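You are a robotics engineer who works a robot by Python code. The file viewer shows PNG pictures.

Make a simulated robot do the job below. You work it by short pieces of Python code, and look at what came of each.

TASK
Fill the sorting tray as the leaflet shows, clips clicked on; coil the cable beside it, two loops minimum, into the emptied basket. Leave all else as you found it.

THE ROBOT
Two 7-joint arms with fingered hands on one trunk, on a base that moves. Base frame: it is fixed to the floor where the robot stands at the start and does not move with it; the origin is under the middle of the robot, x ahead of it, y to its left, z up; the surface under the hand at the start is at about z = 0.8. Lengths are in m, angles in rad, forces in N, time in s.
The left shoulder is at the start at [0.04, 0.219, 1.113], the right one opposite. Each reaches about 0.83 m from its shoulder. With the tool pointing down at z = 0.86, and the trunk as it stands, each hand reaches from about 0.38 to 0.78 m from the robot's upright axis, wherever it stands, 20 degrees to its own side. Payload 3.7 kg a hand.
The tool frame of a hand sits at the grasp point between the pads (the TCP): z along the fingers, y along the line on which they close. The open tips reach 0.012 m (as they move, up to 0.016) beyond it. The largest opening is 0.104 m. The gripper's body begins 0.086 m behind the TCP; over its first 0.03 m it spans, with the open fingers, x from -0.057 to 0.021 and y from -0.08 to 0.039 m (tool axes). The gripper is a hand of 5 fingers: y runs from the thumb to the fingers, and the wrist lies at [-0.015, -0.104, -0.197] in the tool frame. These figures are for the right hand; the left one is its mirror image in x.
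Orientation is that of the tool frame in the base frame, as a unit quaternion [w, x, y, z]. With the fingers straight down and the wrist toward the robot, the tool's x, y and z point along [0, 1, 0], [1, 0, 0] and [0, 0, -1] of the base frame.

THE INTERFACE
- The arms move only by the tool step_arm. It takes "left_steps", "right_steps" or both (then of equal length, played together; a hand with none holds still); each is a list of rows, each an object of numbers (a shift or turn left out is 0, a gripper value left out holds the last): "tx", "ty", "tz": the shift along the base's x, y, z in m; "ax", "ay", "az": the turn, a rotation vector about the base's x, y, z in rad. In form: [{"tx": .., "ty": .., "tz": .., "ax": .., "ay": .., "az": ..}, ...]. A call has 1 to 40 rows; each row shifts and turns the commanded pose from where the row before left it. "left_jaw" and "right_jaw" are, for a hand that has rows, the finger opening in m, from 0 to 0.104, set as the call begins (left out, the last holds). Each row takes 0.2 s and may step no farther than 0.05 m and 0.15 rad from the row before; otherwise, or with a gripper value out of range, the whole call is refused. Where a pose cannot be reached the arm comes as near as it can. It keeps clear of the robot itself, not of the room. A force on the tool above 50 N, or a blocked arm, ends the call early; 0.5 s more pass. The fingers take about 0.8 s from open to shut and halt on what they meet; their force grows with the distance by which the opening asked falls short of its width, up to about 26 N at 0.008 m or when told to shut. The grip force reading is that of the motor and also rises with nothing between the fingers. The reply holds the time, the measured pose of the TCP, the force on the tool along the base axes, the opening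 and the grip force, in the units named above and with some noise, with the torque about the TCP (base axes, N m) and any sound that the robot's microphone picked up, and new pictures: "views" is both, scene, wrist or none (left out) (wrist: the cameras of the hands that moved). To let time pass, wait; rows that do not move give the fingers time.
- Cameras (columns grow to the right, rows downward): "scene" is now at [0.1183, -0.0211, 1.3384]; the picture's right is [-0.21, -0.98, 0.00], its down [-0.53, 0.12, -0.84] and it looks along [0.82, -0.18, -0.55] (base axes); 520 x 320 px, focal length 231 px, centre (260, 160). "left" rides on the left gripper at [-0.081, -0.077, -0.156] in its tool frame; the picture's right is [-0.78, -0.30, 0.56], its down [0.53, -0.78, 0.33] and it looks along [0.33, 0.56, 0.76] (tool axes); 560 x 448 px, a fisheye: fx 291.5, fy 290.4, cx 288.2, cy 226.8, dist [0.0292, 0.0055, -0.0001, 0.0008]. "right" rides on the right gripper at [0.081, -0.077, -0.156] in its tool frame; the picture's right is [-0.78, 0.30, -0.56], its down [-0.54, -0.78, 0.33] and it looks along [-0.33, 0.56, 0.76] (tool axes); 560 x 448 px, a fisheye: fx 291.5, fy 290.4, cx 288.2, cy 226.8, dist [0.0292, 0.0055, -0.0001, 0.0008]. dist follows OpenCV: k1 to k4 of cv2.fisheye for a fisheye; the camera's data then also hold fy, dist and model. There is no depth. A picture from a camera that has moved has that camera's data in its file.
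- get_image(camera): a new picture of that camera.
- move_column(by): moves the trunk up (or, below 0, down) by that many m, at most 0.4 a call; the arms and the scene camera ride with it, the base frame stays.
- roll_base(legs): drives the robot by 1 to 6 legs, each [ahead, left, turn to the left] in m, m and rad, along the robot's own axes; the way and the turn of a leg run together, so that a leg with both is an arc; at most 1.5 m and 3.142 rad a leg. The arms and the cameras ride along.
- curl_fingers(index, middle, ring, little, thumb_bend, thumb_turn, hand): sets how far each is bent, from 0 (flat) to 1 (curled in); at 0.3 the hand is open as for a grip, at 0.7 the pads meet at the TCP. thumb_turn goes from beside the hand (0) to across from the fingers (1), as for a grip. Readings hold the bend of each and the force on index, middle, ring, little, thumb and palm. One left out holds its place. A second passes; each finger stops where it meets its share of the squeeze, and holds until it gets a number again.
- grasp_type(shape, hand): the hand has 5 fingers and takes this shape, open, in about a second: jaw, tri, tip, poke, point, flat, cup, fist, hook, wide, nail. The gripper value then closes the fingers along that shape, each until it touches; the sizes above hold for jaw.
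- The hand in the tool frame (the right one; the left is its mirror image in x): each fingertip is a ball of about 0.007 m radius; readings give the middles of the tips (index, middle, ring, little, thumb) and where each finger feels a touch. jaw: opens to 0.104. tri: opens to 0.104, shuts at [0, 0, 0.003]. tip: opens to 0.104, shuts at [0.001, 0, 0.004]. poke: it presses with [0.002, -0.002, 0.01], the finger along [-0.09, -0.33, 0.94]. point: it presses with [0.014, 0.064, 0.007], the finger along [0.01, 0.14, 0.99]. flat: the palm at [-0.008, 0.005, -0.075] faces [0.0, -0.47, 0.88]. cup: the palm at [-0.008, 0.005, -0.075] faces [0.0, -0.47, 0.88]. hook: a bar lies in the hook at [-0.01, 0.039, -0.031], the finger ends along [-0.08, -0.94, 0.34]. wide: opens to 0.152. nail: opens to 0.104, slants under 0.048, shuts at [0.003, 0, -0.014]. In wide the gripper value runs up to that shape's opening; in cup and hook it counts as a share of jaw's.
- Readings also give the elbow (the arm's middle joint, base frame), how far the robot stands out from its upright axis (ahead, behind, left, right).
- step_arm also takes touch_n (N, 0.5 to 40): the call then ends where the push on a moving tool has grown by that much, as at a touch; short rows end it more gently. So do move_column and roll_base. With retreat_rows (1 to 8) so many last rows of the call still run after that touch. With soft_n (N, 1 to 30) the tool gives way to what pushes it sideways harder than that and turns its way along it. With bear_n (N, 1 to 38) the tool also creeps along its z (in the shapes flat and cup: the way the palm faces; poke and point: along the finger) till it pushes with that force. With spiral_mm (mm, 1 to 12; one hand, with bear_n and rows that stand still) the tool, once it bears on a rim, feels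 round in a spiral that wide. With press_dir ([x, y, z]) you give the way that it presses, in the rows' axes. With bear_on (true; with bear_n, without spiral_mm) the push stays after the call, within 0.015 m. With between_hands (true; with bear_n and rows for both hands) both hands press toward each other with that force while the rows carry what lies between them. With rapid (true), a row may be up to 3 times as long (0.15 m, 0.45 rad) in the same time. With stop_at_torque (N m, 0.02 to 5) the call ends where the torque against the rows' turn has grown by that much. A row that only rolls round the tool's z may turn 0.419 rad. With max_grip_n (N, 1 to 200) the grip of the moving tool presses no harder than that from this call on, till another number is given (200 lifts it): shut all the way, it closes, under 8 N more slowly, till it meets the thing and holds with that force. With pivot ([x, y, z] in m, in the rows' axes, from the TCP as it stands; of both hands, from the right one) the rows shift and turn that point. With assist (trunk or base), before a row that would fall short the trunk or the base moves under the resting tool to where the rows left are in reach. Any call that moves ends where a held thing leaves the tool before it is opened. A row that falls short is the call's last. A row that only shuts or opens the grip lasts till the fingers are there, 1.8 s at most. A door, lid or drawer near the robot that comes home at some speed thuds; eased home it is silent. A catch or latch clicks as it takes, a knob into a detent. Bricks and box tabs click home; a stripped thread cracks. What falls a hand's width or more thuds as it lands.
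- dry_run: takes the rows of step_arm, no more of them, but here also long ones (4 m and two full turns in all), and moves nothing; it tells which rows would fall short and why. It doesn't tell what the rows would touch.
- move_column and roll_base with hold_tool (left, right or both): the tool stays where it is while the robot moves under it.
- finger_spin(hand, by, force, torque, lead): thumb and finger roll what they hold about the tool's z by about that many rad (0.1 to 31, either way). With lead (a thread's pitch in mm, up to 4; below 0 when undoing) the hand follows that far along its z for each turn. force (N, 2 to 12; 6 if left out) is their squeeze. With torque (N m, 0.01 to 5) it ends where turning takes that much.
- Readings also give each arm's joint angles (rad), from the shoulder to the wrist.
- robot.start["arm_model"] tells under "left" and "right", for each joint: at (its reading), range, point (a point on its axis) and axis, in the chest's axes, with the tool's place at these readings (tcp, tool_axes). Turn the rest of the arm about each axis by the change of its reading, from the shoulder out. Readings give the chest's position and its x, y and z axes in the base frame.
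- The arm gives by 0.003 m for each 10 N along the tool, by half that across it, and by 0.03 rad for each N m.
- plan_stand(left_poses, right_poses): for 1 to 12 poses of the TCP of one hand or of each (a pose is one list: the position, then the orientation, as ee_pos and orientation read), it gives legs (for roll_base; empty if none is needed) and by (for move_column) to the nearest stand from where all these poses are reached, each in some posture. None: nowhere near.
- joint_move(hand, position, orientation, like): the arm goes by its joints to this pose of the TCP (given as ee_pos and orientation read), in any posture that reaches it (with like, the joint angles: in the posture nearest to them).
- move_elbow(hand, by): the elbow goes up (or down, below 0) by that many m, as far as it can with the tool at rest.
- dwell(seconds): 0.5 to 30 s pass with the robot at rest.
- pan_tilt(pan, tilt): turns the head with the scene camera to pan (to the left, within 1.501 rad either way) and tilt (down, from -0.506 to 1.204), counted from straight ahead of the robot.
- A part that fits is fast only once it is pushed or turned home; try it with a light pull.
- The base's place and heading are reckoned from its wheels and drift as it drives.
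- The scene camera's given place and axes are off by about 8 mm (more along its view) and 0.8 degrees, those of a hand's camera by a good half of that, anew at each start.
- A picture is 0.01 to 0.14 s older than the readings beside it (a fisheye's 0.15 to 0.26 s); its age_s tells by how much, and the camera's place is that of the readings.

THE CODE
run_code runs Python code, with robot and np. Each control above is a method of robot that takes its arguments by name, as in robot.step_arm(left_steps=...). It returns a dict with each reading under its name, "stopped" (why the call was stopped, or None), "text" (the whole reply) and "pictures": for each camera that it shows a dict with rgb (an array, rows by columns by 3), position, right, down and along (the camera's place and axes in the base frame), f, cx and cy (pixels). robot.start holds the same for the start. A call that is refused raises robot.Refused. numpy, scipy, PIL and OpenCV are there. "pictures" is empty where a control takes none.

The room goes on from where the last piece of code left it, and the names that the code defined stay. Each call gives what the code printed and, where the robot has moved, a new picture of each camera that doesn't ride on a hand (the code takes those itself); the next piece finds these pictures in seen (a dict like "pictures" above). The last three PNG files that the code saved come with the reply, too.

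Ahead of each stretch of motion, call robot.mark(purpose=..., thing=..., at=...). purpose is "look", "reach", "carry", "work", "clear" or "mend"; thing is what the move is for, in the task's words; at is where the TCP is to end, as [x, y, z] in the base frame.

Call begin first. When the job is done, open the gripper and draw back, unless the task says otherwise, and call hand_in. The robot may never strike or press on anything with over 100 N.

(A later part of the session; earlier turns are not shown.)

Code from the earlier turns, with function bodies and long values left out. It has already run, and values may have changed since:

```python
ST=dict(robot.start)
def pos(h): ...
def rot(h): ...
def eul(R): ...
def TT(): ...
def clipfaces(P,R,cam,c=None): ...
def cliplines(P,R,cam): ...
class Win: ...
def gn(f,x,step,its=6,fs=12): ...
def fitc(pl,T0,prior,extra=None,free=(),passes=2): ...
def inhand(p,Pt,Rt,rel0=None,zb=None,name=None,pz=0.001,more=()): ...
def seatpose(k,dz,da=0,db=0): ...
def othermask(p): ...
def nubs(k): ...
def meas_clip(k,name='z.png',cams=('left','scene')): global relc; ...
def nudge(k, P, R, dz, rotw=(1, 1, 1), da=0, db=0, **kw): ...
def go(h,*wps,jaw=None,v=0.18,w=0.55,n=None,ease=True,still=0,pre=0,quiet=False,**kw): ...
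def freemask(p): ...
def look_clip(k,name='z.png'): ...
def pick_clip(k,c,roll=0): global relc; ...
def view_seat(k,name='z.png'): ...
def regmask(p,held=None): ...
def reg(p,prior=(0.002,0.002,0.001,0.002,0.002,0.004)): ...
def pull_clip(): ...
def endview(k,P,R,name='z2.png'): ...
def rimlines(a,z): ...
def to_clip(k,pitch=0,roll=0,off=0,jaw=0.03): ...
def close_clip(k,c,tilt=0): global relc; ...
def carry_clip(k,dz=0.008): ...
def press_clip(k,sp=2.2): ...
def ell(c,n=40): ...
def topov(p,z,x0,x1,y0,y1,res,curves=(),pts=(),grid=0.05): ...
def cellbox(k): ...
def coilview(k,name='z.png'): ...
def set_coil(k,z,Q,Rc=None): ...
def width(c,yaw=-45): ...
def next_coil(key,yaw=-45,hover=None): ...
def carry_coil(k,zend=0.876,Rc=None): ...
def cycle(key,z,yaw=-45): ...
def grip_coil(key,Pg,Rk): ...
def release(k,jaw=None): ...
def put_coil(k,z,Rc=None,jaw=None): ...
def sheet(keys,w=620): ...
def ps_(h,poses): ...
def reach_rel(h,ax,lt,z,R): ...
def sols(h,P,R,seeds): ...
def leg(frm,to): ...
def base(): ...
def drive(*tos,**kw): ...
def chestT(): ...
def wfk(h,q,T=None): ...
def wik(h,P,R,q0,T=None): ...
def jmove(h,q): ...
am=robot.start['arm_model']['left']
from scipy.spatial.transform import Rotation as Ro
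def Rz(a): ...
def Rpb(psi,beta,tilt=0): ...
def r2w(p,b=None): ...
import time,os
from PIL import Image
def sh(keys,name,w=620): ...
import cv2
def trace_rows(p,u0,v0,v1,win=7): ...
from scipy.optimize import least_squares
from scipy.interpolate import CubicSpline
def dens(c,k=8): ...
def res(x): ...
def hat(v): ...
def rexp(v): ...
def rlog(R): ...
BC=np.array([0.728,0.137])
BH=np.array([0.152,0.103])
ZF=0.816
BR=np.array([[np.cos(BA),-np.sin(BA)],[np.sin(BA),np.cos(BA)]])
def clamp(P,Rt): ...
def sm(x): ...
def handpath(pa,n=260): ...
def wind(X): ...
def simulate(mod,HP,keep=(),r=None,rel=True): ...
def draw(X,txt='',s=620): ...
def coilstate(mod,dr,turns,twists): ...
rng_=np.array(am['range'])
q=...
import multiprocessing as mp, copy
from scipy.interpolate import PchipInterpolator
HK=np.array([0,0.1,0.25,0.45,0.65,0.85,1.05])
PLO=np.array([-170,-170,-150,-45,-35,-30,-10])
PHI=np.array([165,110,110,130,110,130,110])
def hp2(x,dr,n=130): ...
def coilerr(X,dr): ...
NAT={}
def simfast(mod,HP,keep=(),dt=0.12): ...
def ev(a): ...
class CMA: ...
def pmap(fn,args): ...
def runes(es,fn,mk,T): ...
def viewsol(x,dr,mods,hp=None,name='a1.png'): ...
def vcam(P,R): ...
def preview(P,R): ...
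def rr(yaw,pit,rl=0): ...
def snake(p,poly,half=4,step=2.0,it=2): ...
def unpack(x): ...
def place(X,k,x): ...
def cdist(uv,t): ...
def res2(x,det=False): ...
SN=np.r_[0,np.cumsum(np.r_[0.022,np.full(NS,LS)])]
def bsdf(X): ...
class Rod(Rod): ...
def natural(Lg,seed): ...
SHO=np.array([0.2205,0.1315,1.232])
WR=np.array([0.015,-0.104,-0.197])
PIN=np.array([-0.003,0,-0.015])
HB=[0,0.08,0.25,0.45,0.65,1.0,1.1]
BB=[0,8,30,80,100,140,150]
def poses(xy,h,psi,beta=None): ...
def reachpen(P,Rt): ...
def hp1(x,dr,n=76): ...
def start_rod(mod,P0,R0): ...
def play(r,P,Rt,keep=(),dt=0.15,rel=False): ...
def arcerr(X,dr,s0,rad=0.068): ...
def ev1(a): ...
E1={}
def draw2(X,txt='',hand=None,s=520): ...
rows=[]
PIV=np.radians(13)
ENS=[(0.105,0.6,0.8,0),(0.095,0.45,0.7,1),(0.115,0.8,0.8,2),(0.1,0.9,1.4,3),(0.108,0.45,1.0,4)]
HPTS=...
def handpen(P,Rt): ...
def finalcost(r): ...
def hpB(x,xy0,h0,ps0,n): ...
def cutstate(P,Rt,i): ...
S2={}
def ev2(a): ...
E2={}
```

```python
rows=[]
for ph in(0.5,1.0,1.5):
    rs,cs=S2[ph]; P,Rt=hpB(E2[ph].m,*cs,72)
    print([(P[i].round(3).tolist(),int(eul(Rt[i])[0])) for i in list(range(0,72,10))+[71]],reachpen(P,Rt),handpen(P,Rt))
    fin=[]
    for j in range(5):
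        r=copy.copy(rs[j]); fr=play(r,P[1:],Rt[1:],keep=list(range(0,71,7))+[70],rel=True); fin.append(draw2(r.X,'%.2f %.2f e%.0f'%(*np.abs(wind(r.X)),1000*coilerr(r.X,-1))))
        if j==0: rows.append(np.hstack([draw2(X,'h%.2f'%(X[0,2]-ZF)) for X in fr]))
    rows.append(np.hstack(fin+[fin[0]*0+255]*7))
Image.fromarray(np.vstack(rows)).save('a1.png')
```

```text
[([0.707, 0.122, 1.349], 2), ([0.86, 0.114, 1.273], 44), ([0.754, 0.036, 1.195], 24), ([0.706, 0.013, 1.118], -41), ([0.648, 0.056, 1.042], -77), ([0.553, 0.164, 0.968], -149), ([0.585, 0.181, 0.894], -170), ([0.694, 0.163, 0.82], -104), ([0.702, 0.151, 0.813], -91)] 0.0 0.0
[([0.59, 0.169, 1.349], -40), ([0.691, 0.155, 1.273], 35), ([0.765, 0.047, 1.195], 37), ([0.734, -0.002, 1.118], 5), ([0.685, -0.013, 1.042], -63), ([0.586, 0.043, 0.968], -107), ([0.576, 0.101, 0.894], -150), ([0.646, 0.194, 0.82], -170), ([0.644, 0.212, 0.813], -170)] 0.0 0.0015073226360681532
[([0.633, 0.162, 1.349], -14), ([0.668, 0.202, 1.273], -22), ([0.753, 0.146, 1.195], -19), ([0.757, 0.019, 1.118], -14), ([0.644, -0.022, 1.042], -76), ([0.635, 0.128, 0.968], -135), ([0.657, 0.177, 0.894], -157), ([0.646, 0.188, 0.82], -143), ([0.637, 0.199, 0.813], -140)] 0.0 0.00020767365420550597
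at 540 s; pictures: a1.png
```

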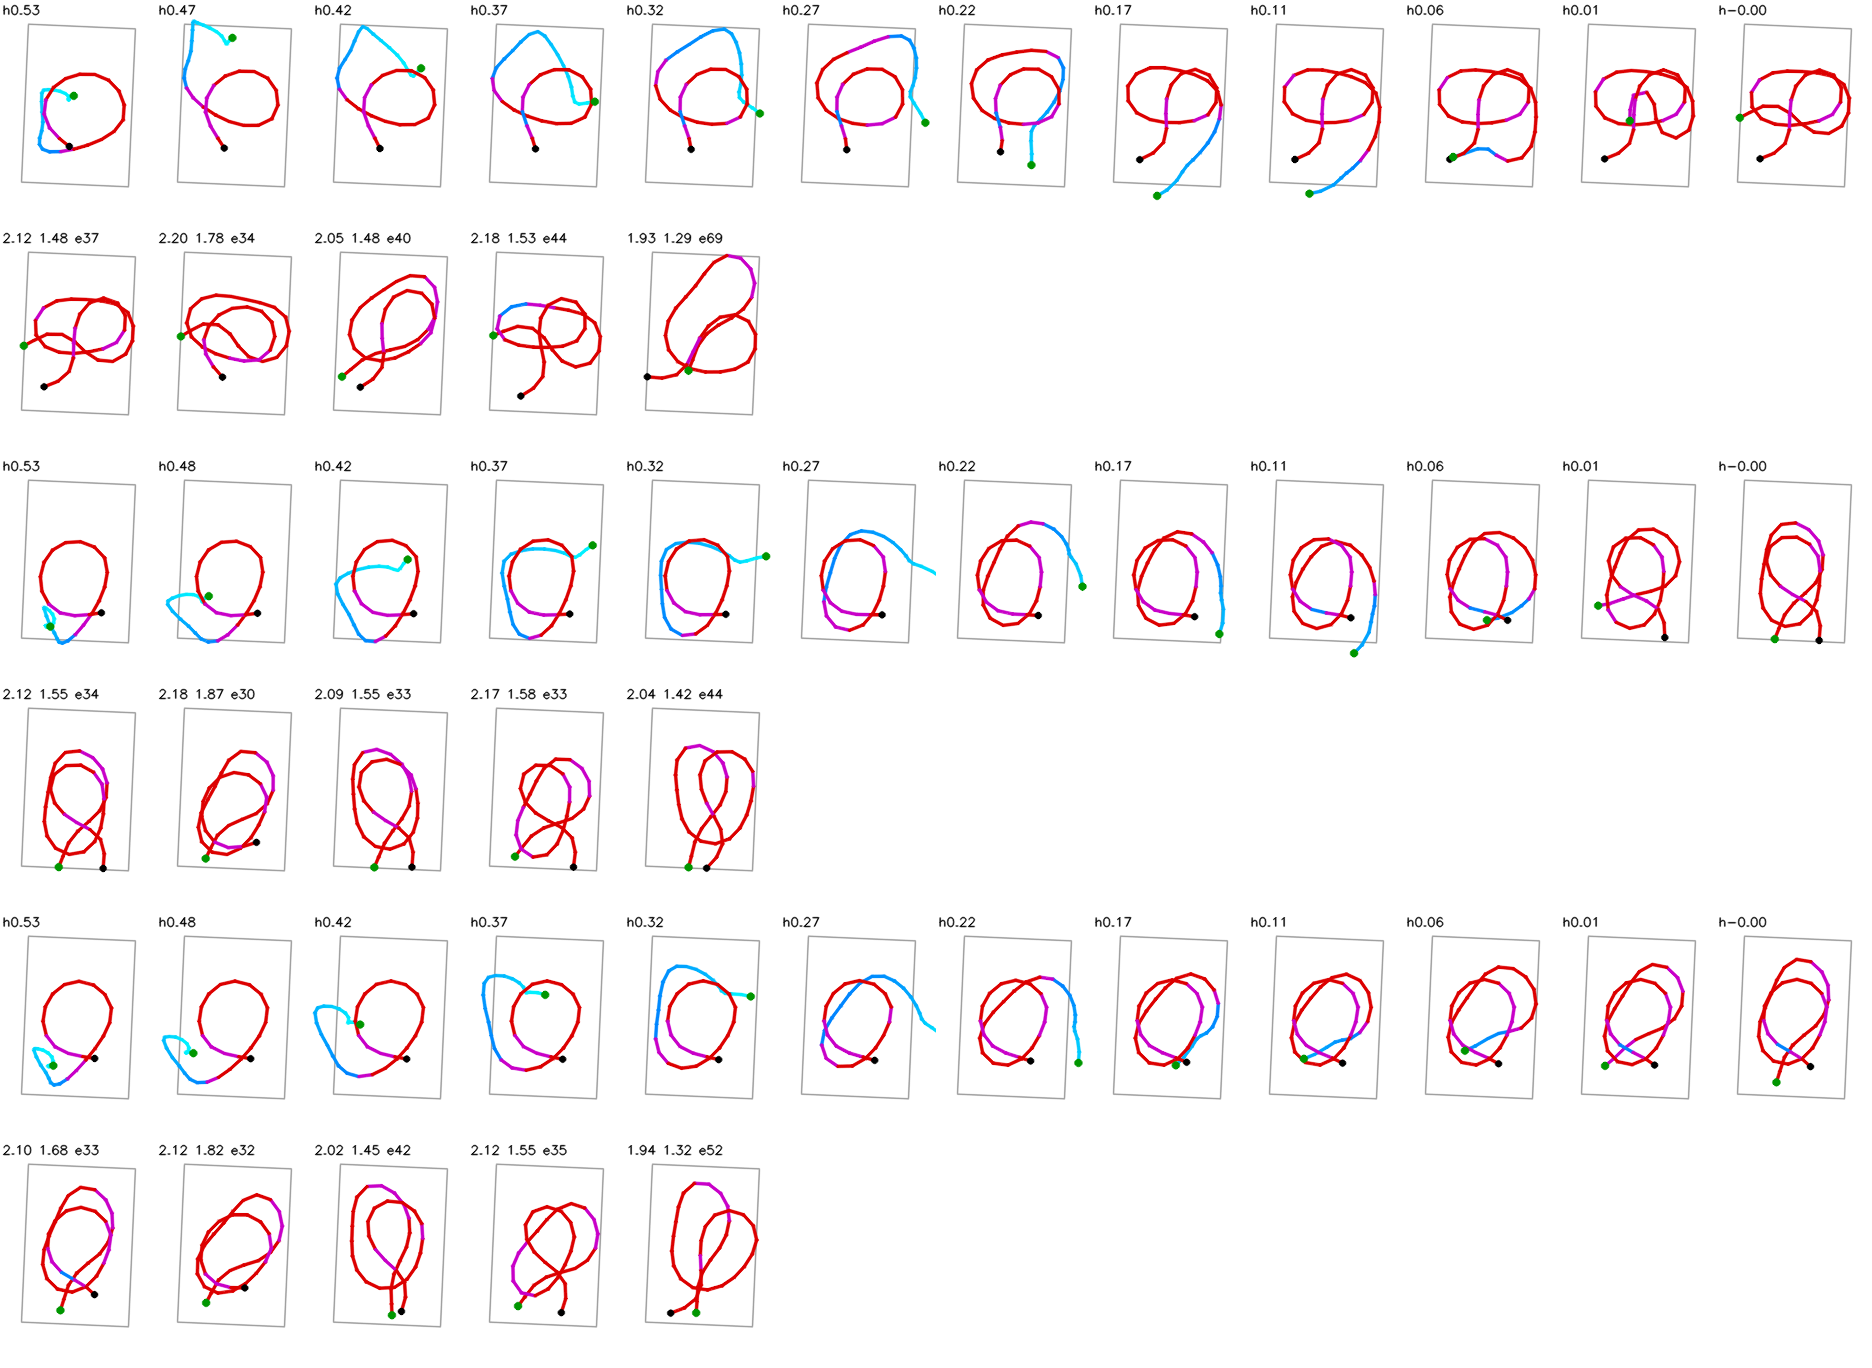

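```python
def coilstate2(mod,turns,twists,ph,c):
    if mod not in NAT: NAT[mod]=natural(mod[0],mod[3])[0]
    r=Rod(*mod[:3],NAT[mod]); sm_=np.cumsum(r.len)-r.len/2; rad=1.054/(2*np.pi*turns); dr=-1
    a=np.radians(ph)-dr*sm_/rad; t=-dr*np.c_[-np.sin(a),np.cos(a),0*a]; nn=-np.c_[np.cos(a),np.sin(a),0*a]; b=np.cross(t,nn)
    R=np.stack([t,nn,b],2); ang=np.radians(np.interp(sm_,[0.05,0.25,0.37,0.7,0.85,1.0],twists))
    R=R@rexp(np.outer(ang,[1,0,0])); r.R=R; r.x0=np.array([c[0]+rad*np.cos(np.radians(ph)),c[1]+rad*np.sin(np.radians(ph)),ZF]); r.X=r.nodes(r.x0,R)
    r.V=np.zeros_like(r.X); r.lam=r.w.copy(); r.held=False
    mu=r.mu; r.mu=5
    for i in range(8): r.step(r.x0,R[0],dt=0.05)
    r.mu=mu
    for i in range(40): r.step(r.x0,R[0],dt=0.08)
    return r
def twistprofile(r):
    O=rlog(r.R[:-1].transpose(0,2,1)@r.R[1:]); return np.degrees(np.cumsum(O[:,0]))[[7,12,23,28,35]].round().astype(int).tolist()
rows=[]
for mod in(ENS[0],ENS[1],ENS[3]):
    for ph in(0,90):
        row=[]
        for tw in([-40,170,170,335,335,555],[-40,170,170,-25,-25,195],[310,170,170,335,335,555],[310,170,170,-25,-25,-165],[170,170,170,335,335,555],[170,170,170,-25,-25,195],[-40,170,170,170,170,170],[170]*6,[-40,170,170,335,335,335],[-40,170,170,-25,-25,-25]):
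            r=coilstate2(mod,2.6,tw,ph,(0.67,0.139)); row.append(draw2(r.X,'%.2f %.2f'%tuple(np.abs(wind(r.X)))))
            if mod==ENS[0] and ph==0: print(tw,twistprofile(r))
        rows.append(np.hstack(row))
Image.fromarray(np.vstack(rows)).save('a1.png')
rs,cs=S2[1.5]; P,Rt=hpB(E2[1.5].m,*cs,72); r=copy.copy(rs[0]); print(twistprofile(r)); play(r,P[1:],Rt[1:]); print(twistprofile(r)); play(r,P[-1:],Rt[-1:],rel=True); print(twistprofile(r))
```

```text
[-40, 170, 170, 335, 335, 555] [60, 62, 194, 251, 367]
[-40, 170, 170, -25, -25, 195] [65, 41, -63, -72, 42]
[310, 170, 170, 335, 335, 555] [45, 44, 176, 233, 351]
[310, 170, 170, -25, -25, -165] [58, 34, -64, -116, -194]
[170, 170, 170, 335, 335, 555] [61, 62, 195, 252, 369]
[170, 170, 170, -25, -25, 195] [66, 43, -61, -70, 44]
[-40, 170, 170, 170, 170, 170] [64, 40, -64, -73, 41]
[170, 170, 170, 170, 170, 170] [65, 42, -62, -71, 42]
[-40, 170, 170, 335, 335, 335] [61, 63, 194, 249, 337]
[-40, 170, 170, -25, -25, -25] [66, 42, -63, -74, 14]
[-29, -57, -54, -30, 74]
[-5, -3, 116, 175, 264]
[23, 27, 146, 204, 289]
at 540 s; pictures: a1.png
```

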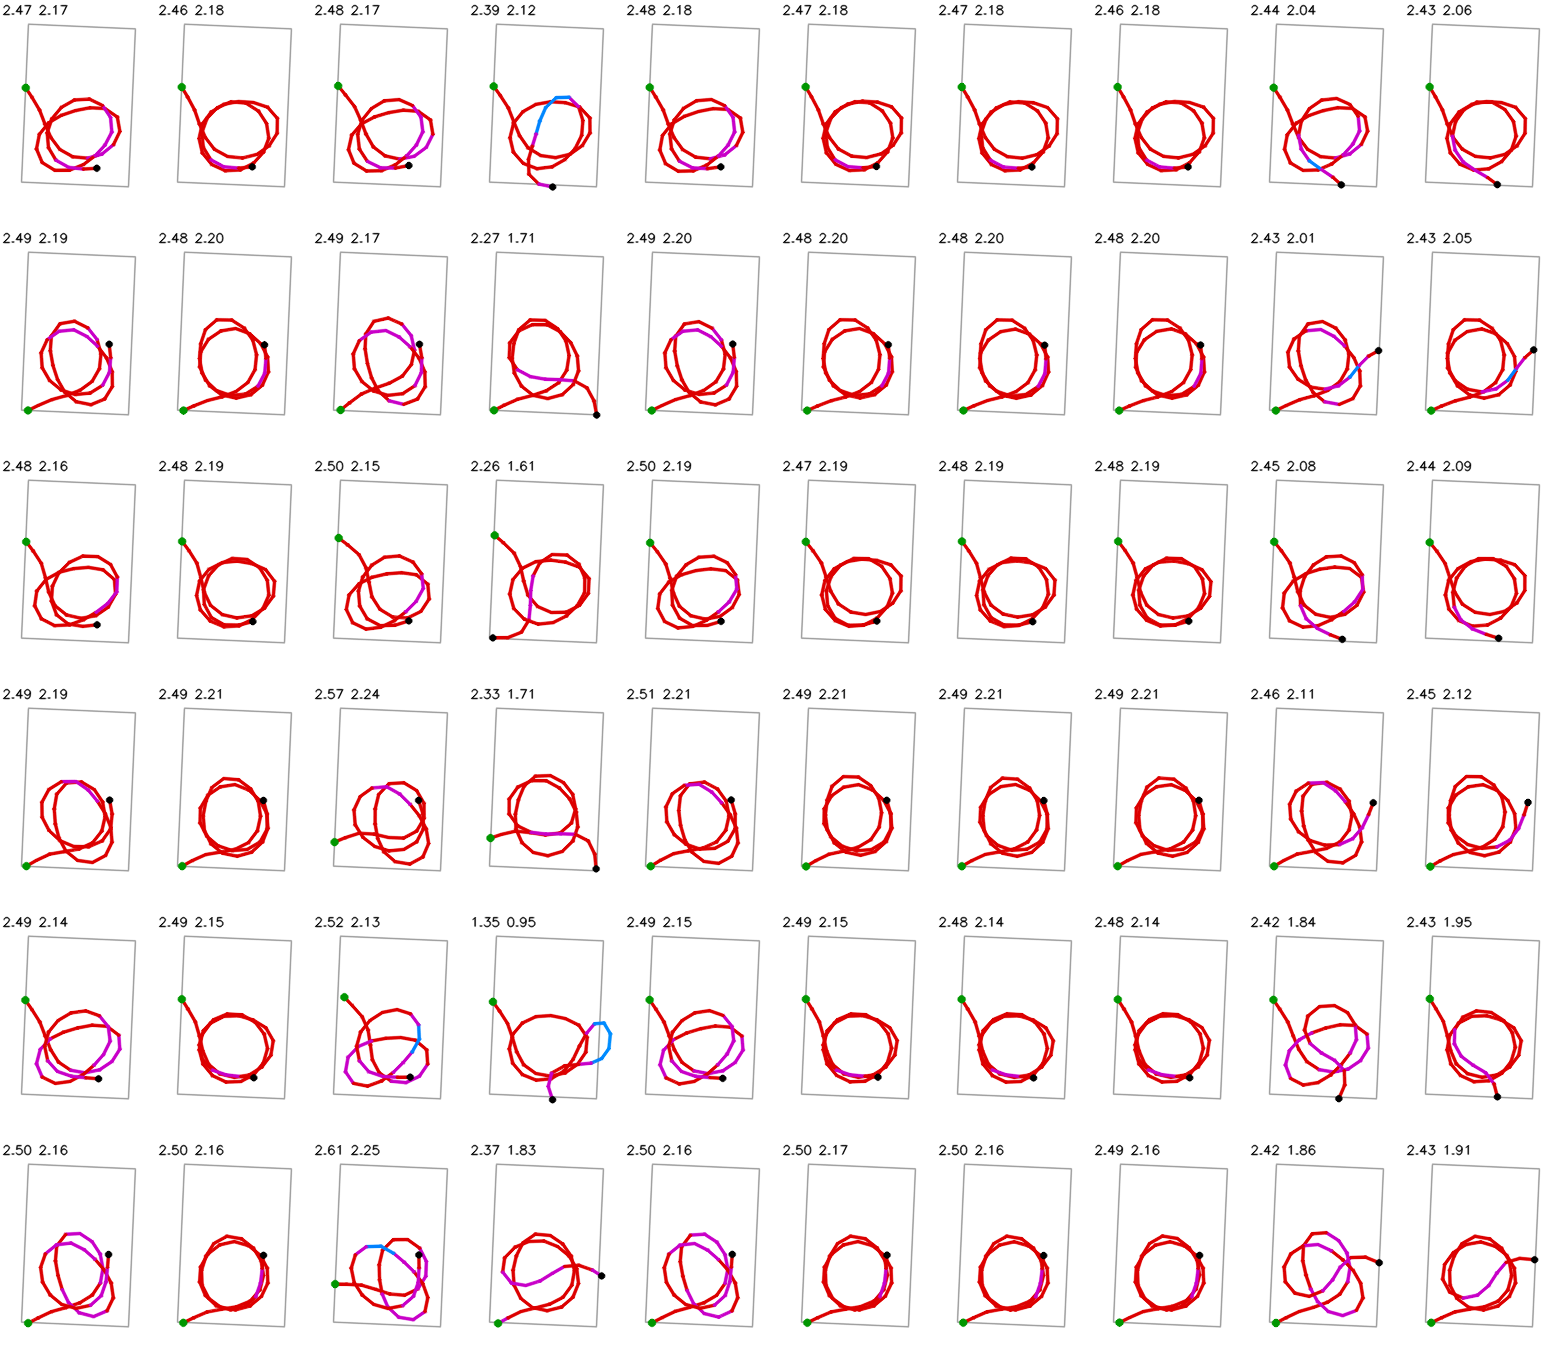

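```python
NKX=15; NKP=9
def hpF(x,lim,n=140):
    # x: phase, turns, centre, then knot offsets; lim=(top limit, bottom limit, mid limit)
    u=np.linspace(0,1,n); h=0.012+0.988*np.interp(u,[0,0.8,0.9,1],[1,0.13,0.04,0]); turns=2.7+0.1*x[1]
    ph=np.radians(160+40*x[0]-turns*360*u); rho=0.105-0.045*sm((0.3-h)/0.3)-0.04*(1-sm(u/0.12)); c=np.array([0.675+0.015*x[2],0.139])
    xy=c+rho[:,None]*np.c_[np.cos(ph),np.sin(ph)]+0.03*CubicSpline(np.linspace(0,1,NKX),x[3:3+2*NKX].reshape(NKX,2))(u)
    p0=lim[0]+(lim[1]-lim[0])*np.array([0,0,0.25,0.4,0.42,0.45,0.6,0.85,1]) if lim[2] is not None else lim[0]+(lim[1]-lim[0])*np.array([0,0.02,0.15,0.3,0.42,0.55,0.7,0.87,1])
    psi=PchipInterpolator(np.linspace(0,1,NKP),p0+30*x[3+2*NKX:])(u)
    lo=np.interp(h,[0,0.15,0.28,0.42],[lim[1],lim[1],lim[1]*0.85,lim[2]]) if lim[2] is not None else -900
    return poses(xy,h,np.clip(psi,lo,lim[0]))
def evF(a):
    x,lim,mod=a; P,Rt=hpF(x,lim); r=start_rod(mod,P[0],Rt[0]); fr=play(r,P,Rt,keep=(45,70,95,139),rel=True)
    e=finalcost(r)+0.3*arcerr(fr[0],-1,0.75,0.063)+0.3*arcerr(fr[1],-1,0.56,0.063)+0.3*arcerr(fr[2],-1,0.36,0.063)+0.3*arcerr(fr[3],-1,0,0.063)
    e+=0.5*handpen(P,Rt)+0.0007*np.mean(x**2)+(0.3*reachpen(P[:30],Rpb(62,140)[None]))
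    return e if np.isfinite(e) else 1
LIMS={'a':(110,-200,-50),'b':(170,-240,-50),'c':(110,-480,None)}
EF={k:CMA(np.zeros(3+2*NKX+NKP),0.7,24,i) for i,k in enumerate(LIMS)}
ENS4=[(0.105,0.6,0.8,0),(0.095,0.5,0.7,1),(0.112,0.8,0.8,2),(0.1,0.8,1.1,3)]
for k in LIMS: runes(EF[k],evF,lambda x,g:(x,LIMS[k],ENS4[g%4]),190)
```

```text
190 55 0.23 [[72, 84], [67, 75], [63, 70], [65, 94], [67, 86], [62, 71], [57, 69], [66, 81], [69, 75], [61, 69], [59, 68], [65, 70]]
191 56 0.35 [[51, 61], [47, 56], [45, 51], [47, 57], [46, 53], [48, 52], [41, 48], [46, 52], [43, 52], [45, 55], [42, 48], [44, 48]]
190 55 0.34 [[51, 77], [54, 102], [49, 77], [67, 92], [49, 75], [58, 99], [48, 95], [62, 84], [53, 73], [50, 90], [45, 55], [52, 65]]
at 540 s; pictures: none, as the robot has not moved
```

```python
def viewF(sets,mods,name='a1.png'):
    rows=[]
    for P,Rt in sets:
        n=len(P); ps=np.degrees(np.unwrap(np.arctan2(Rt[:,1,1],Rt[:,0,1])))
        print([(P[i].round(2).tolist(),int(ps[i])) for i in np.linspace(0,n-1,12).astype(int)],round(reachpen(P,Rt),3),round(handpen(P,Rt),3))
        fin=[]
        for j,mod in enumerate(mods):
            r=start_rod(mod,P[0],Rt[0]); fr=play(r,P,Rt,keep=np.linspace(0,n-1,12).astype(int)[1:],rel=True)
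            fin+=[draw2(fr[-2],'held tw%d'%twistprofile(r)[-1]),draw2(r.X,'%.2f %.2f e%.0f r%d'%(*np.abs(wind(r.X)),1000*coilerr(r.X,-1),r.rim))]
            if j==0: rows.append(np.hstack([draw2(X,'h%.2f'%(X[0,2]-ZF)) for X in fr]))
        rows.append(np.hstack((fin+[fin[0]*0+255]*12)[:12]))
    Image.fromarray(np.vstack(rows)).save(name)
viewF([hpF(EF[k].m,LIMS[k]) for k in LIMS],ENS4+[ENS[4],ENS[3]])
```

```text
[([0.69, -0.0, 1.83], 109), ([0.54, 0.2, 1.73], 86), ([0.67, 0.21, 1.63], 16), ([0.7, 0.06, 1.53], -27), ([0.61, -0.02, 1.43], 40), ([0.61, 0.12, 1.33], 0), ([0.67, 0.2, 1.23], -6), ([0.78, 0.1, 1.12], 32), ([0.63, -0.04, 1.02], 0), ([0.58, 0.15, 0.93], -60), ([0.68, 0.14, 0.85], -154), ([0.65, 0.19, 0.81], -199)] 0.081 0.0
[([0.71, 0.05, 1.83], 170), ([0.46, 0.16, 1.73], 128), ([0.69, 0.13, 1.63], 60), ([0.72, 0.02, 1.53], 37), ([0.59, 0.04, 1.43], 44), ([0.57, 0.17, 1.33], -50), ([0.67, 0.17, 1.23], -50), ([0.77, 0.04, 1.12], -34), ([0.62, 0.12, 1.02], -88), ([0.65, 0.24, 0.93], -149), ([0.71, 0.18, 0.85], -224), ([0.69, 0.15, 0.81], -240)] 0.202 0.0
[([0.7, 0.04, 1.83], 109), ([0.62, 0.24, 1.73], 109), ([0.76, 0.12, 1.63], 3), ([0.7, 0.06, 1.53], -93), ([0.56, 0.14, 1.43], -102), ([0.71, 0.19, 1.33], -156), ([0.83, 0.24, 1.23], -214), ([0.82, -0.02, 1.12], -256), ([0.76, 0.05, 1.02], -285), ([0.63, 0.1, 0.93], -340), ([0.74, 0.2, 0.85], -442), ([0.8, 0.17, 0.81], -593)] 0.153 0.006
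at 540 s; pictures: a1.png
```

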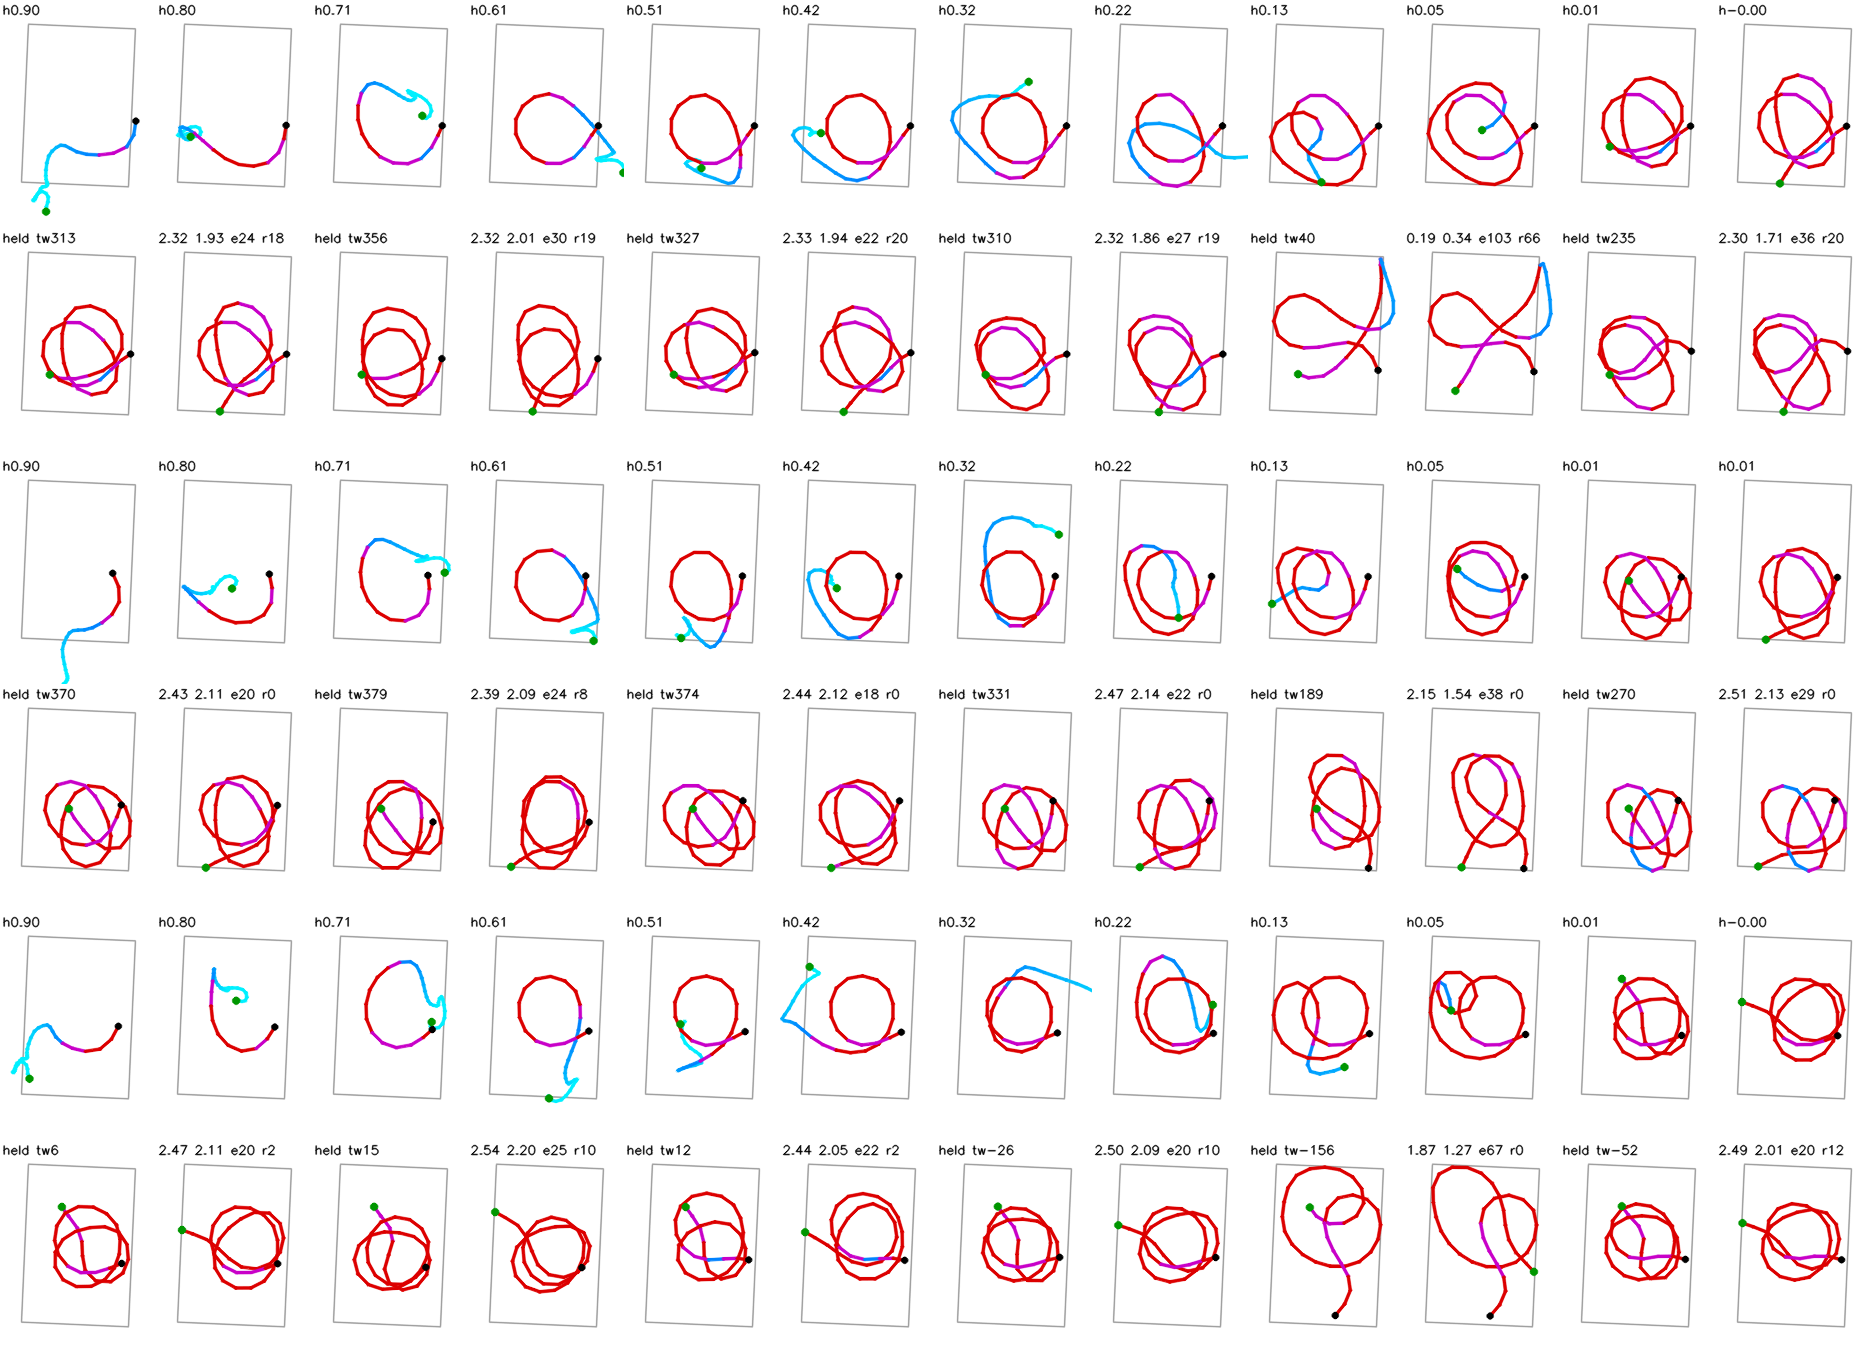

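```python
TCH=chestT(); AX=np.array(am['axis'],float); AX/=np.linalg.norm(AX,axis=1)[:,None]; PT=np.array(am['point'],float); Q0=np.array(am['at']); TC0=np.array(am['tcp']); 
TA0=np.array(am['tool_axes'],float).T; u_,_,v_=np.linalg.svd(TA0); TA0=u_@v_
def fkl(q,full=False):
    Rs=rexp(AX*(q-Q0)[:,None]); R=TCH[1]; t=TCH[0]; pts=[]
    for i in range(7):
        pts.append(R@PT[i]+t); t=t+R@(PT[i]-Rs[i]@PT[i]); R=R@Rs[i]
    return (R@TC0+t,R@TA0,np.array(pts)) if full else (R@TC0+t,R@TA0)
qn=np.array(ST['left_joint angles']); print(fkl(qn)[0],pos('left'),eul(fkl(qn)[1]))
RP=rexp(np.array([0,PIV,0]))
def twistof(Rt):
    Rc=Rt@RP; d=Rc[:,0]; a=np.cross(d,[0,0,-1.]); pol=np.arctan2(np.linalg.norm(a),-d[2]); y=rexp(a/(np.linalg.norm(a)+1e-12)*pol)@Rc[:,1]
    return np.degrees(np.arctan2(y[1],y[0])),np.degrees(pol),d
wrap=lambda a:(a+180)%360-180
def solveq(q0,xy,h,tau,polmax,polmin=0,wq=0.004):
    def f(q):
        P,R=fkl(q); t,pol,d=twistof(R); pin=P+R@PIN
        return np.r_[(pin[:2]+d[:2]*0.06*sm(h/0.25)-xy)*10,(pin[2]-ZF-h)*10,np.radians(wrap(t-tau)),0.3*np.radians(max(pol-polmax,0)+min(pol-polmin,0)),wq*(q-q0)*5,0.01*(q-rng_.mean(1))/np.diff(rng_,axis=1)[:,0]]
    lo=rng_[:,0]+0.08; hi=rng_[:,1]-0.08; lo[3]=0.3
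    s=least_squares(f,np.clip(q0,lo+1e-6,hi-1e-6),bounds=(lo,hi),max_nfev=30); return s.x,np.abs(s.fun[:3]).max()/10,np.degrees(abs(s.fun[3]))
for h,xy,pm,pn in((1.0,(0.68,0.08),85,0),(0.9,(0.55,0.17),85,0),(0.8,(0.7,0.15),85,0),(0.6,(0.6,0.05),85,0),(0.45,(0.62,0.17),85,0),(0.3,(0.75,0.06),95,0),(0.15,(0.63,0.2),100,50),(0.03,(0.69,0.16),105,75)):
    if h==1.0: q=qn
    t0_=62 if h>0.5 else 20
    q=solveq(q,np.array(xy),h,t0_,max(50,pn),pn)[0]; q=solveq(q,np.array(xy),h,t0_,max(50,pn),pn)[0]; out=[]
    for sg in(1,-1):
        qq=q.copy(); t=t0_
        while abs(t)<400:
            o=solveq(qq,np.array(xy),h,t+sg*10,pm,pn)
            if o[1]>0.004 or o[2]>3: break
            qq=o[0]; t+=sg*10
        P,R=fkl(qq); out.append((t,round(twistof(R)[1]),twistof(R)[2].round(1).tolist(),R[:,2].round(1).tolist(),qq.round(1).tolist()))
    print(h,out)
```

```text
[0.54278568 0.17314801 1.95829723] [0.5461 0.1727 1.9557] [ 6.39e+01 -1.00e-01 -1.50e+02]
1.0 [(402, 45, [0.6, 0.4, -0.7], [0.5, -0.8, 0.2], [2.9, 0.5, -2.2, 1.1, -2.8, 0.0, 0.0]), (-208, 69, [-0.0, 0.9, -0.4], [0.5, 0.1, 0.9], [2.1, -0.3, 0.6, 0.3, 2.8, -1.0, 2.9])]
0.9 [(402, 62, [0.7, 0.5, -0.5], [0.4, -0.9, 0.2], [2.7, 1.2, -1.7, 1.8, -2.8, 0.1, -0.6]), (-378, 75, [0.9, 0.4, -0.3], [-0.0, -0.8, -0.6], [2.8, 0.3, 2.4, 0.3, 2.0, 1.9, 2.9])]
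0.8 [(402, 37, [0.3, 0.5, -0.8], [0.6, -0.8, 0.0], [2.9, 0.9, -2.3, 1.7, -2.8, 0.3, -0.2]), (-188, 48, [0.1, 0.7, -0.7], [0.1, 0.5, 0.9], [1.8, -0.3, 0.8, 0.3, 2.8, -1.7, 2.9])]
0.6 [(402, 45, [-0.0, 0.7, -0.7], [0.7, -0.7, -0.4], [2.6, 0.9, -1.8, 2.4, -2.3, 1.1, -0.6]), (-288, 112, [-0.2, 0.9, 0.4], [0.9, 0.1, -0.5], [1.2, -0.3, -0.3, 2.3, 2.8, 1.9, 2.9])]
0.45 [(130, 68, [-0.9, -0.1, -0.4], [0.5, 0.6, -0.7], [2.5, 0.1, -2.5, 1.7, 1.6, -1.9, 2.9]), (-240, 95, [-0.5, 0.9, 0.1], [1.0, 0.3, -0.0], [0.2, -0.3, -0.1, 2.4, 2.8, 0.4, 2.9])]
0.3 [(400, 66, [0.4, -0.8, -0.4], [0.3, -0.1, 1.0], [0.7, 0.5, -1.2, 1.5, -1.5, -1.4, -1.5]), (-210, 73, [-0.2, 0.9, -0.3], [0.7, 0.2, 0.7], [0.8, -0.3, 0.4, 0.3, 2.8, -1.9, 2.9])]
0.15 [(150, 53, [0.1, -0.8, -0.6], [0.5, 0.7, -0.5], [0.4, -0.3, 0.0, 1.7, -1.2, -1.9, 2.9]), (-400, 63, [-0.9, -0.2, -0.5], [-0.0, -0.6, 0.8], [1.1, 0.7, -2.4, 0.8, -2.2, -1.8, 0.3])]
0.03 [(400, 139, [0.2, 0.6, 0.8], [0.9, -0.1, -0.5], [1.3, -0.2, 2.5, 1.5, -0.2, -1.9, 2.9]), (-400, 165, [0.3, -0.0, 1.0], [0.5, -0.8, -0.4], [0.9, 0.5, -1.4, 0.3, 2.8, -1.8, 2.9])]
at 540 s; pictures: none, as the robot has not moved
```

```python
def fkv(Q):
    n=len(Q); R=np.tile(TCH[1],(n,1,1)); t=np.tile(TCH[0],(n,1)); pts=[]; Rs=rexp(AX[None]*(Q-Q0)[:,:,None])
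    for i in range(7):
        pts.append(R@PT[i]+t); t=t+np.einsum('nab,nb->na',R,PT[i]-Rs[:,i]@PT[i]); R=R@Rs[:,i]
    return R@TC0+t,R@TA0,np.stack(pts,1)
def twistv(Rt):
    Rc=Rt@RP; d=Rc[:,:,0]; a=np.cross(d,[0,0,-1.]); na=np.linalg.norm(a,axis=1)+1e-12; pol=np.arctan2(na,-d[:,2]); y=np.einsum('nab,nb->na',rexp(a*(pol/na)[:,None]),Rc[:,:,1])
    return np.degrees(np.arctan2(y[:,1],y[:,0])),np.degrees(pol),d
def decomp(P,Rt):
    t,pol,d=twistv(Rt); pin=P+Rt@PIN; h=pin[:,2]-ZF
    return pin[:,:2]+d[:,:2]*0.06*sm(h/0.25)[:,None],h,np.degrees(np.unwrap(np.radians(t))),pol
from scipy.sparse import lil_matrix
def jointpath(xy,h,tau,Qi,nfev=40,fix0=None,wt=2.0):
    n=len(h); lo=rng_[:,0]+0.22; hi=rng_[:,1]-0.22; lo[3]=0.5; lo[1]=0.0; lo[5]+=0.02
    polp=np.interp(h,[0,0.05,0.15,0.3,0.5,1],[92,85,70,50,30,40]); wp=np.interp(h,[0,0.15,0.3,1],[1.5,0.6,0.12,0.08])
    def f(x):
        Q=x.reshape(n,7); P,R,pts=fkv(Q); t,pol,d=twistv(R); pin=P+R@PIN; cx=pin[:,:2]+d[:,:2]*0.06*sm(h/0.25)[:,None]
        W=pts[:,5]; El=pts[:,3]; body=np.stack([P+R@np.array([0.02,-0.02,-0.11]),W,0.5*(W+El),El,P+R@np.array([-0.081,-0.077,-0.156])],1)
        cl=np.maximum(0.10-np.linalg.norm(body[:,:,:2]-cx[:,None],axis=2),0)*sm((pin[:,None,2]+0.03-body[:,:,2])/0.08)
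        Hq=(P[:,None]+np.einsum('nab,kb->nka',R,HPTS[[1,4,6]]))[:,:,2]
        r=np.c_[(cx-xy)*40,(pin[:,2]-ZF-h)*40,wt*np.radians(wrap(t-tau)),wp*np.radians(pol-polp),np.radians(np.maximum(pol-100,0)),3*np.maximum(Q-hi,0)+3*np.minimum(Q-lo,0),20*cl,40*np.maximum(ZF+0.012-Hq,0),0.03*(Q[:,2]+0.6)]
        d1=np.vstack([np.zeros(7),np.diff(Q,axis=0)]); d2=np.vstack([np.zeros(7),np.diff(Q,2,axis=0),np.zeros(7)])
        if fix0 is not None: d1[0]=20*(Q[0]-fix0)
        return np.c_[r,0.35*d1,0.5*d2].ravel()
    m=len(f(Qi.ravel()))//n; S=lil_matrix((n*m,n*7))
    for i in range(n): S[i*m:(i+1)*m,max(i-1,0)*7:min(i+2,n)*7]=1
    x=Qi.ravel().copy(); lamb=1.0; r=f(x)
    for it in range(nfev):
        J=np.zeros((n*m,n*7))
        for a in range(3):
            for j in range(7):
                dx=np.zeros((n,7)); dx[a::3,j]=1e-5; df=((f(x+dx.ravel())-r)/1e-5).reshape(n,m)
                for i in range(a,n,3): J[max(i-1,0)*m:min(i+2,n)*m,i*7+j]=df[max(i-1,0):i+2].ravel()
        A=J.T@J; g=J.T@r
        for _ in range(8):
            x1=x-np.linalg.solve(A+lamb*np.eye(n*7),g); r1=f(x1)
            if r1@r1<r@r: x,r=x1,r1; lamb*=0.5; break
            lamb*=4
    return x.reshape(n,7),r@r
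Pb,Rb=hpF(EF['b'].m,LIMS['b']); xyb,hb,tb,_=decomp(Pb,Rb); ii_=np.linspace(0,139,36).astype(int)
keyq=np.array([[2.3,0.1,-0.4,0.6,-0.3,-0.5,0.7],[2.0,0.3,-0.4,1.2,-0.2,-1.1,2.2],[1.5,0.5,-0.5,1.8,0.6,-1.3,1.7],[1.3,0.5,-0.7,1.0,1.8,-1.8,0.3],[1.6,0.4,-1.4,1.0,1.8,-1.8,-1.0],[1.5,0.3,-1.8,1.0,1.5,-1.7,-2.7]])
Qi=np.c_[[np.interp(-hb[ii_],[-1,-0.8,-0.6,-0.45,-0.22,0],keyq[:,j]) for j in range(7)]].T
t0=time.time(); QB,c_=jointpath(xyb[ii_],hb[ii_],tb[ii_],Qi,nfev=60); print(c_,time.time()-t0)
def repq(Q,tau=None):
    P,R,pts=fkv(Q); xy,h,t,pol=decomp(P,R); d=twistv(R)[2]
    for i in range(len(Q)): print('%.2f'%h[i],xy[i].round(2),int(t[i]),'' if tau is None else int(tau[i]),'pol',int(pol[i]),'az',int(np.degrees(np.arctan2(d[i,1],d[i,0]))),'z',R[i][:,2].round(1),Q[i].round(1),pts[i,3].round(2))
repq(QB,tb[ii_])
```

```text
1.460210387401502 0.7246048450469971
1.00 [0.71 0.08] 166 170 pol 111 az 145 z [0.8 0.6 0.2] [ 2.5 -0.  -1.7  0.5  0.2 -0.6  0.7] [0.42 0.12 1.48]
0.98 [0.6  0.06] 168 170 pol 105 az 158 z [0.6 0.8 0.1] [ 2.6  0.  -1.7  0.9  0.2 -1.3  0.6] [0.39 0.13 1.51]
0.95 [0.5  0.09] 167 170 pol 103 az 163 z [0.5 0.9 0. ] [ 2.7  0.2 -1.6  1.3  0.3 -1.7  0.6] [0.35 0.19 1.52]
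0.92 [0.47 0.15] 136 136 pol 100 az 144 z [ 0.7  0.7 -0.2] [ 2.8  0.5 -1.4  1.6  0.5 -1.8  0.7] [0.33 0.26 1.51]
0.88 [0.49 0.21] 108 108 pol 92 az 129 z [ 0.8  0.4 -0.3] [ 2.7  0.6 -1.3  1.6  0.7 -1.8  0.9] [0.33 0.31 1.48]
0.85 [0.56 0.21] 87 87 pol 83 az 119 z [ 0.9  0.2 -0.5] [ 2.6  0.7 -1.3  1.6  0.8 -1.7  1.1] [0.35 0.32 1.46]
0.82 [0.65 0.17] 68 69 pol 73 az 110 z [ 0.8 -0.1 -0.6] [ 2.5  0.6 -1.3  1.4  1.  -1.5  1.3] [0.39 0.3  1.45]
0.79 [0.73 0.1 ] 52 52 pol 61 az 102 z [ 0.7 -0.4 -0.5] [ 2.3  0.5 -1.3  1.3  1.  -1.3  1.4] [0.42 0.27 1.44]
0.76 [0.76 0.04] 41 41 pol 51 az 101 z [ 0.6 -0.6 -0.5] [ 2.3  0.4 -1.3  1.2  1.2 -1.1  1.6] [0.44 0.25 1.43]
0.73 [0.74 0.03] 37 37 pol 50 az 108 z [ 0.5 -0.6 -0.6] [ 2.3  0.4 -1.4  1.3  1.3 -1.2  1.7] [0.44 0.26 1.44]
0.70 [0.68 0.03] 38 38 pol 56 az 116 z [ 0.5 -0.5 -0.7] [ 2.4  0.5 -1.5  1.4  1.4 -1.4  1.8] [0.41 0.27 1.45]
0.67 [0.63 0.03] 40 40 pol 65 az 120 z [ 0.5 -0.4 -0.8] [ 2.5  0.5 -1.6  1.6  1.5 -1.5  1.9] [0.39 0.27 1.47]
0.64 [0.59 0.04] 43 43 pol 75 az 122 z [ 0.4 -0.3 -0.9] [ 2.6  0.4 -1.7  1.7  1.6 -1.6  1.8] [0.37 0.26 1.49]
0.61 [0.57 0.06] 44 44 pol 87 az 123 z [ 0.3 -0.1 -0.9] [ 2.7  0.4 -1.7  1.7  1.7 -1.7  1.8] [0.35 0.25 1.5 ]
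0.57 [0.56 0.09] 33 34 pol 99 az 119 z [ 0.1 -0.  -1. ] [ 2.7  0.5 -1.8  1.7  1.9 -1.7  1.6] [0.35 0.27 1.49]
0.54 [0.57 0.14] -7 -6 pol 102 az 99 z [-0.3 -0.1 -1. ] [ 2.6  0.6 -1.8  1.6  2.1 -1.8  1.1] [0.36 0.31 1.46]
0.51 [0.59 0.19] -47 -50 pol 89 az 74 z [-0.6 -0.1 -0.8] [ 2.4  0.8 -1.9  1.5  2.3 -1.8  0.6] [0.38 0.35 1.41]
0.48 [0.63 0.23] -50 -50 pol 73 az 67 z [-0.6 -0.2 -0.8] [ 2.3  0.9 -1.9  1.3  2.4 -1.7  0.3] [0.39 0.37 1.37]
0.45 [0.67 0.23] -49 -50 pol 67 az 61 z [-0.6 -0.3 -0.8] [ 2.1  0.9 -1.8  1.2  2.5 -1.6  0.1] [0.4  0.38 1.34]
0.42 [0.7 0.2] -52 -50 pol 65 az 52 z [-0.6 -0.3 -0.8] [ 2.   0.8 -1.8  1.2  2.5 -1.5 -0.1] [0.42 0.36 1.33]
0.39 [0.73 0.15] -60 -63 pol 70 az 40 z [-0.5 -0.2 -0.8] [ 1.9  0.7 -1.8  1.1  2.5 -1.5 -0.3] [0.46 0.33 1.32]
0.36 [0.77 0.12] -44 -42 pol 62 az 43 z [-0.5 -0.5 -0.8] [ 1.8  0.7 -1.7  1.1  2.6 -1.3 -0.3] [0.47 0.33 1.28]
0.33 [0.81 0.1 ] -35 -34 pol 58 az 46 z [-0.4 -0.6 -0.7] [ 1.6  0.6 -1.6  1.   2.6 -1.1 -0.4] [0.48 0.32 1.25]
0.30 [0.8  0.08] -40 -40 pol 60 az 40 z [-0.4 -0.5 -0.7] [ 1.6  0.6 -1.7  1.   2.6 -1.2 -0.5] [0.49 0.31 1.23]
0.27 [0.76 0.08] -56 -56 pol 63 az 28 z [-0.5 -0.4 -0.8] [ 1.6  0.6 -1.7  1.   2.6 -1.3 -0.6] [0.49 0.31 1.23]
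0.23 [0.7 0.1] -77 -77 pol 63 az 14 z [-0.6 -0.1 -0.8] [ 1.6  0.7 -1.8  1.1  2.5 -1.5 -0.8] [0.48 0.32 1.23]
0.20 [0.65 0.15] -98 -98 pol 64 az 1 z [-0.6  0.2 -0.8] [ 1.6  0.7 -1.8  1.2  2.4 -1.7 -0.9] [0.48 0.33 1.23]
0.17 [0.63 0.19] -118 -118 pol 65 az -10 z [-0.5  0.4 -0.8] [ 1.6  0.7 -1.9  1.2  2.2 -1.7 -1.1] [0.48 0.33 1.23]
0.14 [0.65 0.21] -138 -138 pol 70 az -24 z [-0.3  0.6 -0.8] [ 1.6  0.6 -2.   1.2  2.  -1.7 -1.4] [0.49 0.31 1.23]
0.12 [0.68 0.21] -160 -160 pol 76 az -40 z [ 0.   0.6 -0.8] [ 1.6  0.5 -2.   1.2  1.8 -1.6 -1.6] [0.5  0.29 1.23]
0.09 [0.71 0.19] -184 -183 pol 81 az -60 z [ 0.3  0.6 -0.8] [ 1.5  0.5 -2.   1.1  1.7 -1.5 -1.9] [0.51 0.27 1.22]
0.07 [0.72 0.18] -207 -206 pol 83 az -84 z [ 0.5  0.4 -0.8] [ 1.5  0.5 -2.1  1.2  1.6 -1.4 -2.1] [0.51 0.27 1.21]
0.05 [0.71 0.18] -229 -230 pol 84 az -109 z [ 0.6  0.1 -0.8] [ 1.5  0.5 -2.1  1.4  1.4 -1.3 -2.4] [0.5  0.29 1.21]
0.03 [0.68 0.18] -239 -240 pol 86 az -124 z [ 0.5 -0.  -0.9] [ 1.5  0.5 -2.1  1.5  1.4 -1.3 -2.6] [0.5  0.29 1.21]
0.02 [0.67 0.17] -239 -240 pol 89 az -129 z [ 0.4 -0.  -0.9] [ 1.5  0.5 -2.1  1.5  1.5 -1.3 -2.7] [0.5  0.28 1.2 ]
0.01 [0.69 0.15] -239 -240 pol 90 az -129 z [ 0.4 -0.  -0.9] [ 1.5  0.4 -2.1  1.3  1.5 -1.3 -2.8] [0.51 0.26 1.19]
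at 540 s; pictures: none, as the robot has not moved
```

```python
def torows(P,Rt,P0=None,R0=None):
    P=np.vstack([pos('left') if P0 is None else P0,P]); Rt=np.concatenate([(rot('left') if R0 is None else R0)[None],Rt])
    dP=np.diff(P,axis=0); dR=rlog(Rt[1:]@Rt[:-1].transpose(0,2,1))
    return [dict(zip(('tx','ty','tz','ax','ay','az'),map(float,np.r_[a,b]))) for a,b in zip(dP,dR)]
qn=np.array(ST['left_joint angles'])
Qa=np.linspace(qn,QB[0],5)[1:-1]; Qall=np.vstack([Qa,QB]); P_,R_,_=fkv(Qall)
rows=torows(P_,R_); print(len(rows),sum(np.linalg.norm([r['ax'],r['ay'],r['az']]) for r in rows),sum(np.linalg.norm([r['tx'],r['ty'],r['tz']]) for r in rows))
print(robot.dry_run(left_steps=rows)['text'])
```

```text
39 12.227985750720373 2.360137706549906
every row is in reach
left fingertips at the last pose, as now bent (base frame): [[0.682, 0.161, 0.825], [0.668, 0.146, 0.868], [0.657, 0.132, 0.872], [0.649, 0.122, 0.874], [0.699, 0.146, 0.835]]
at 540 s; pictures: scene
```

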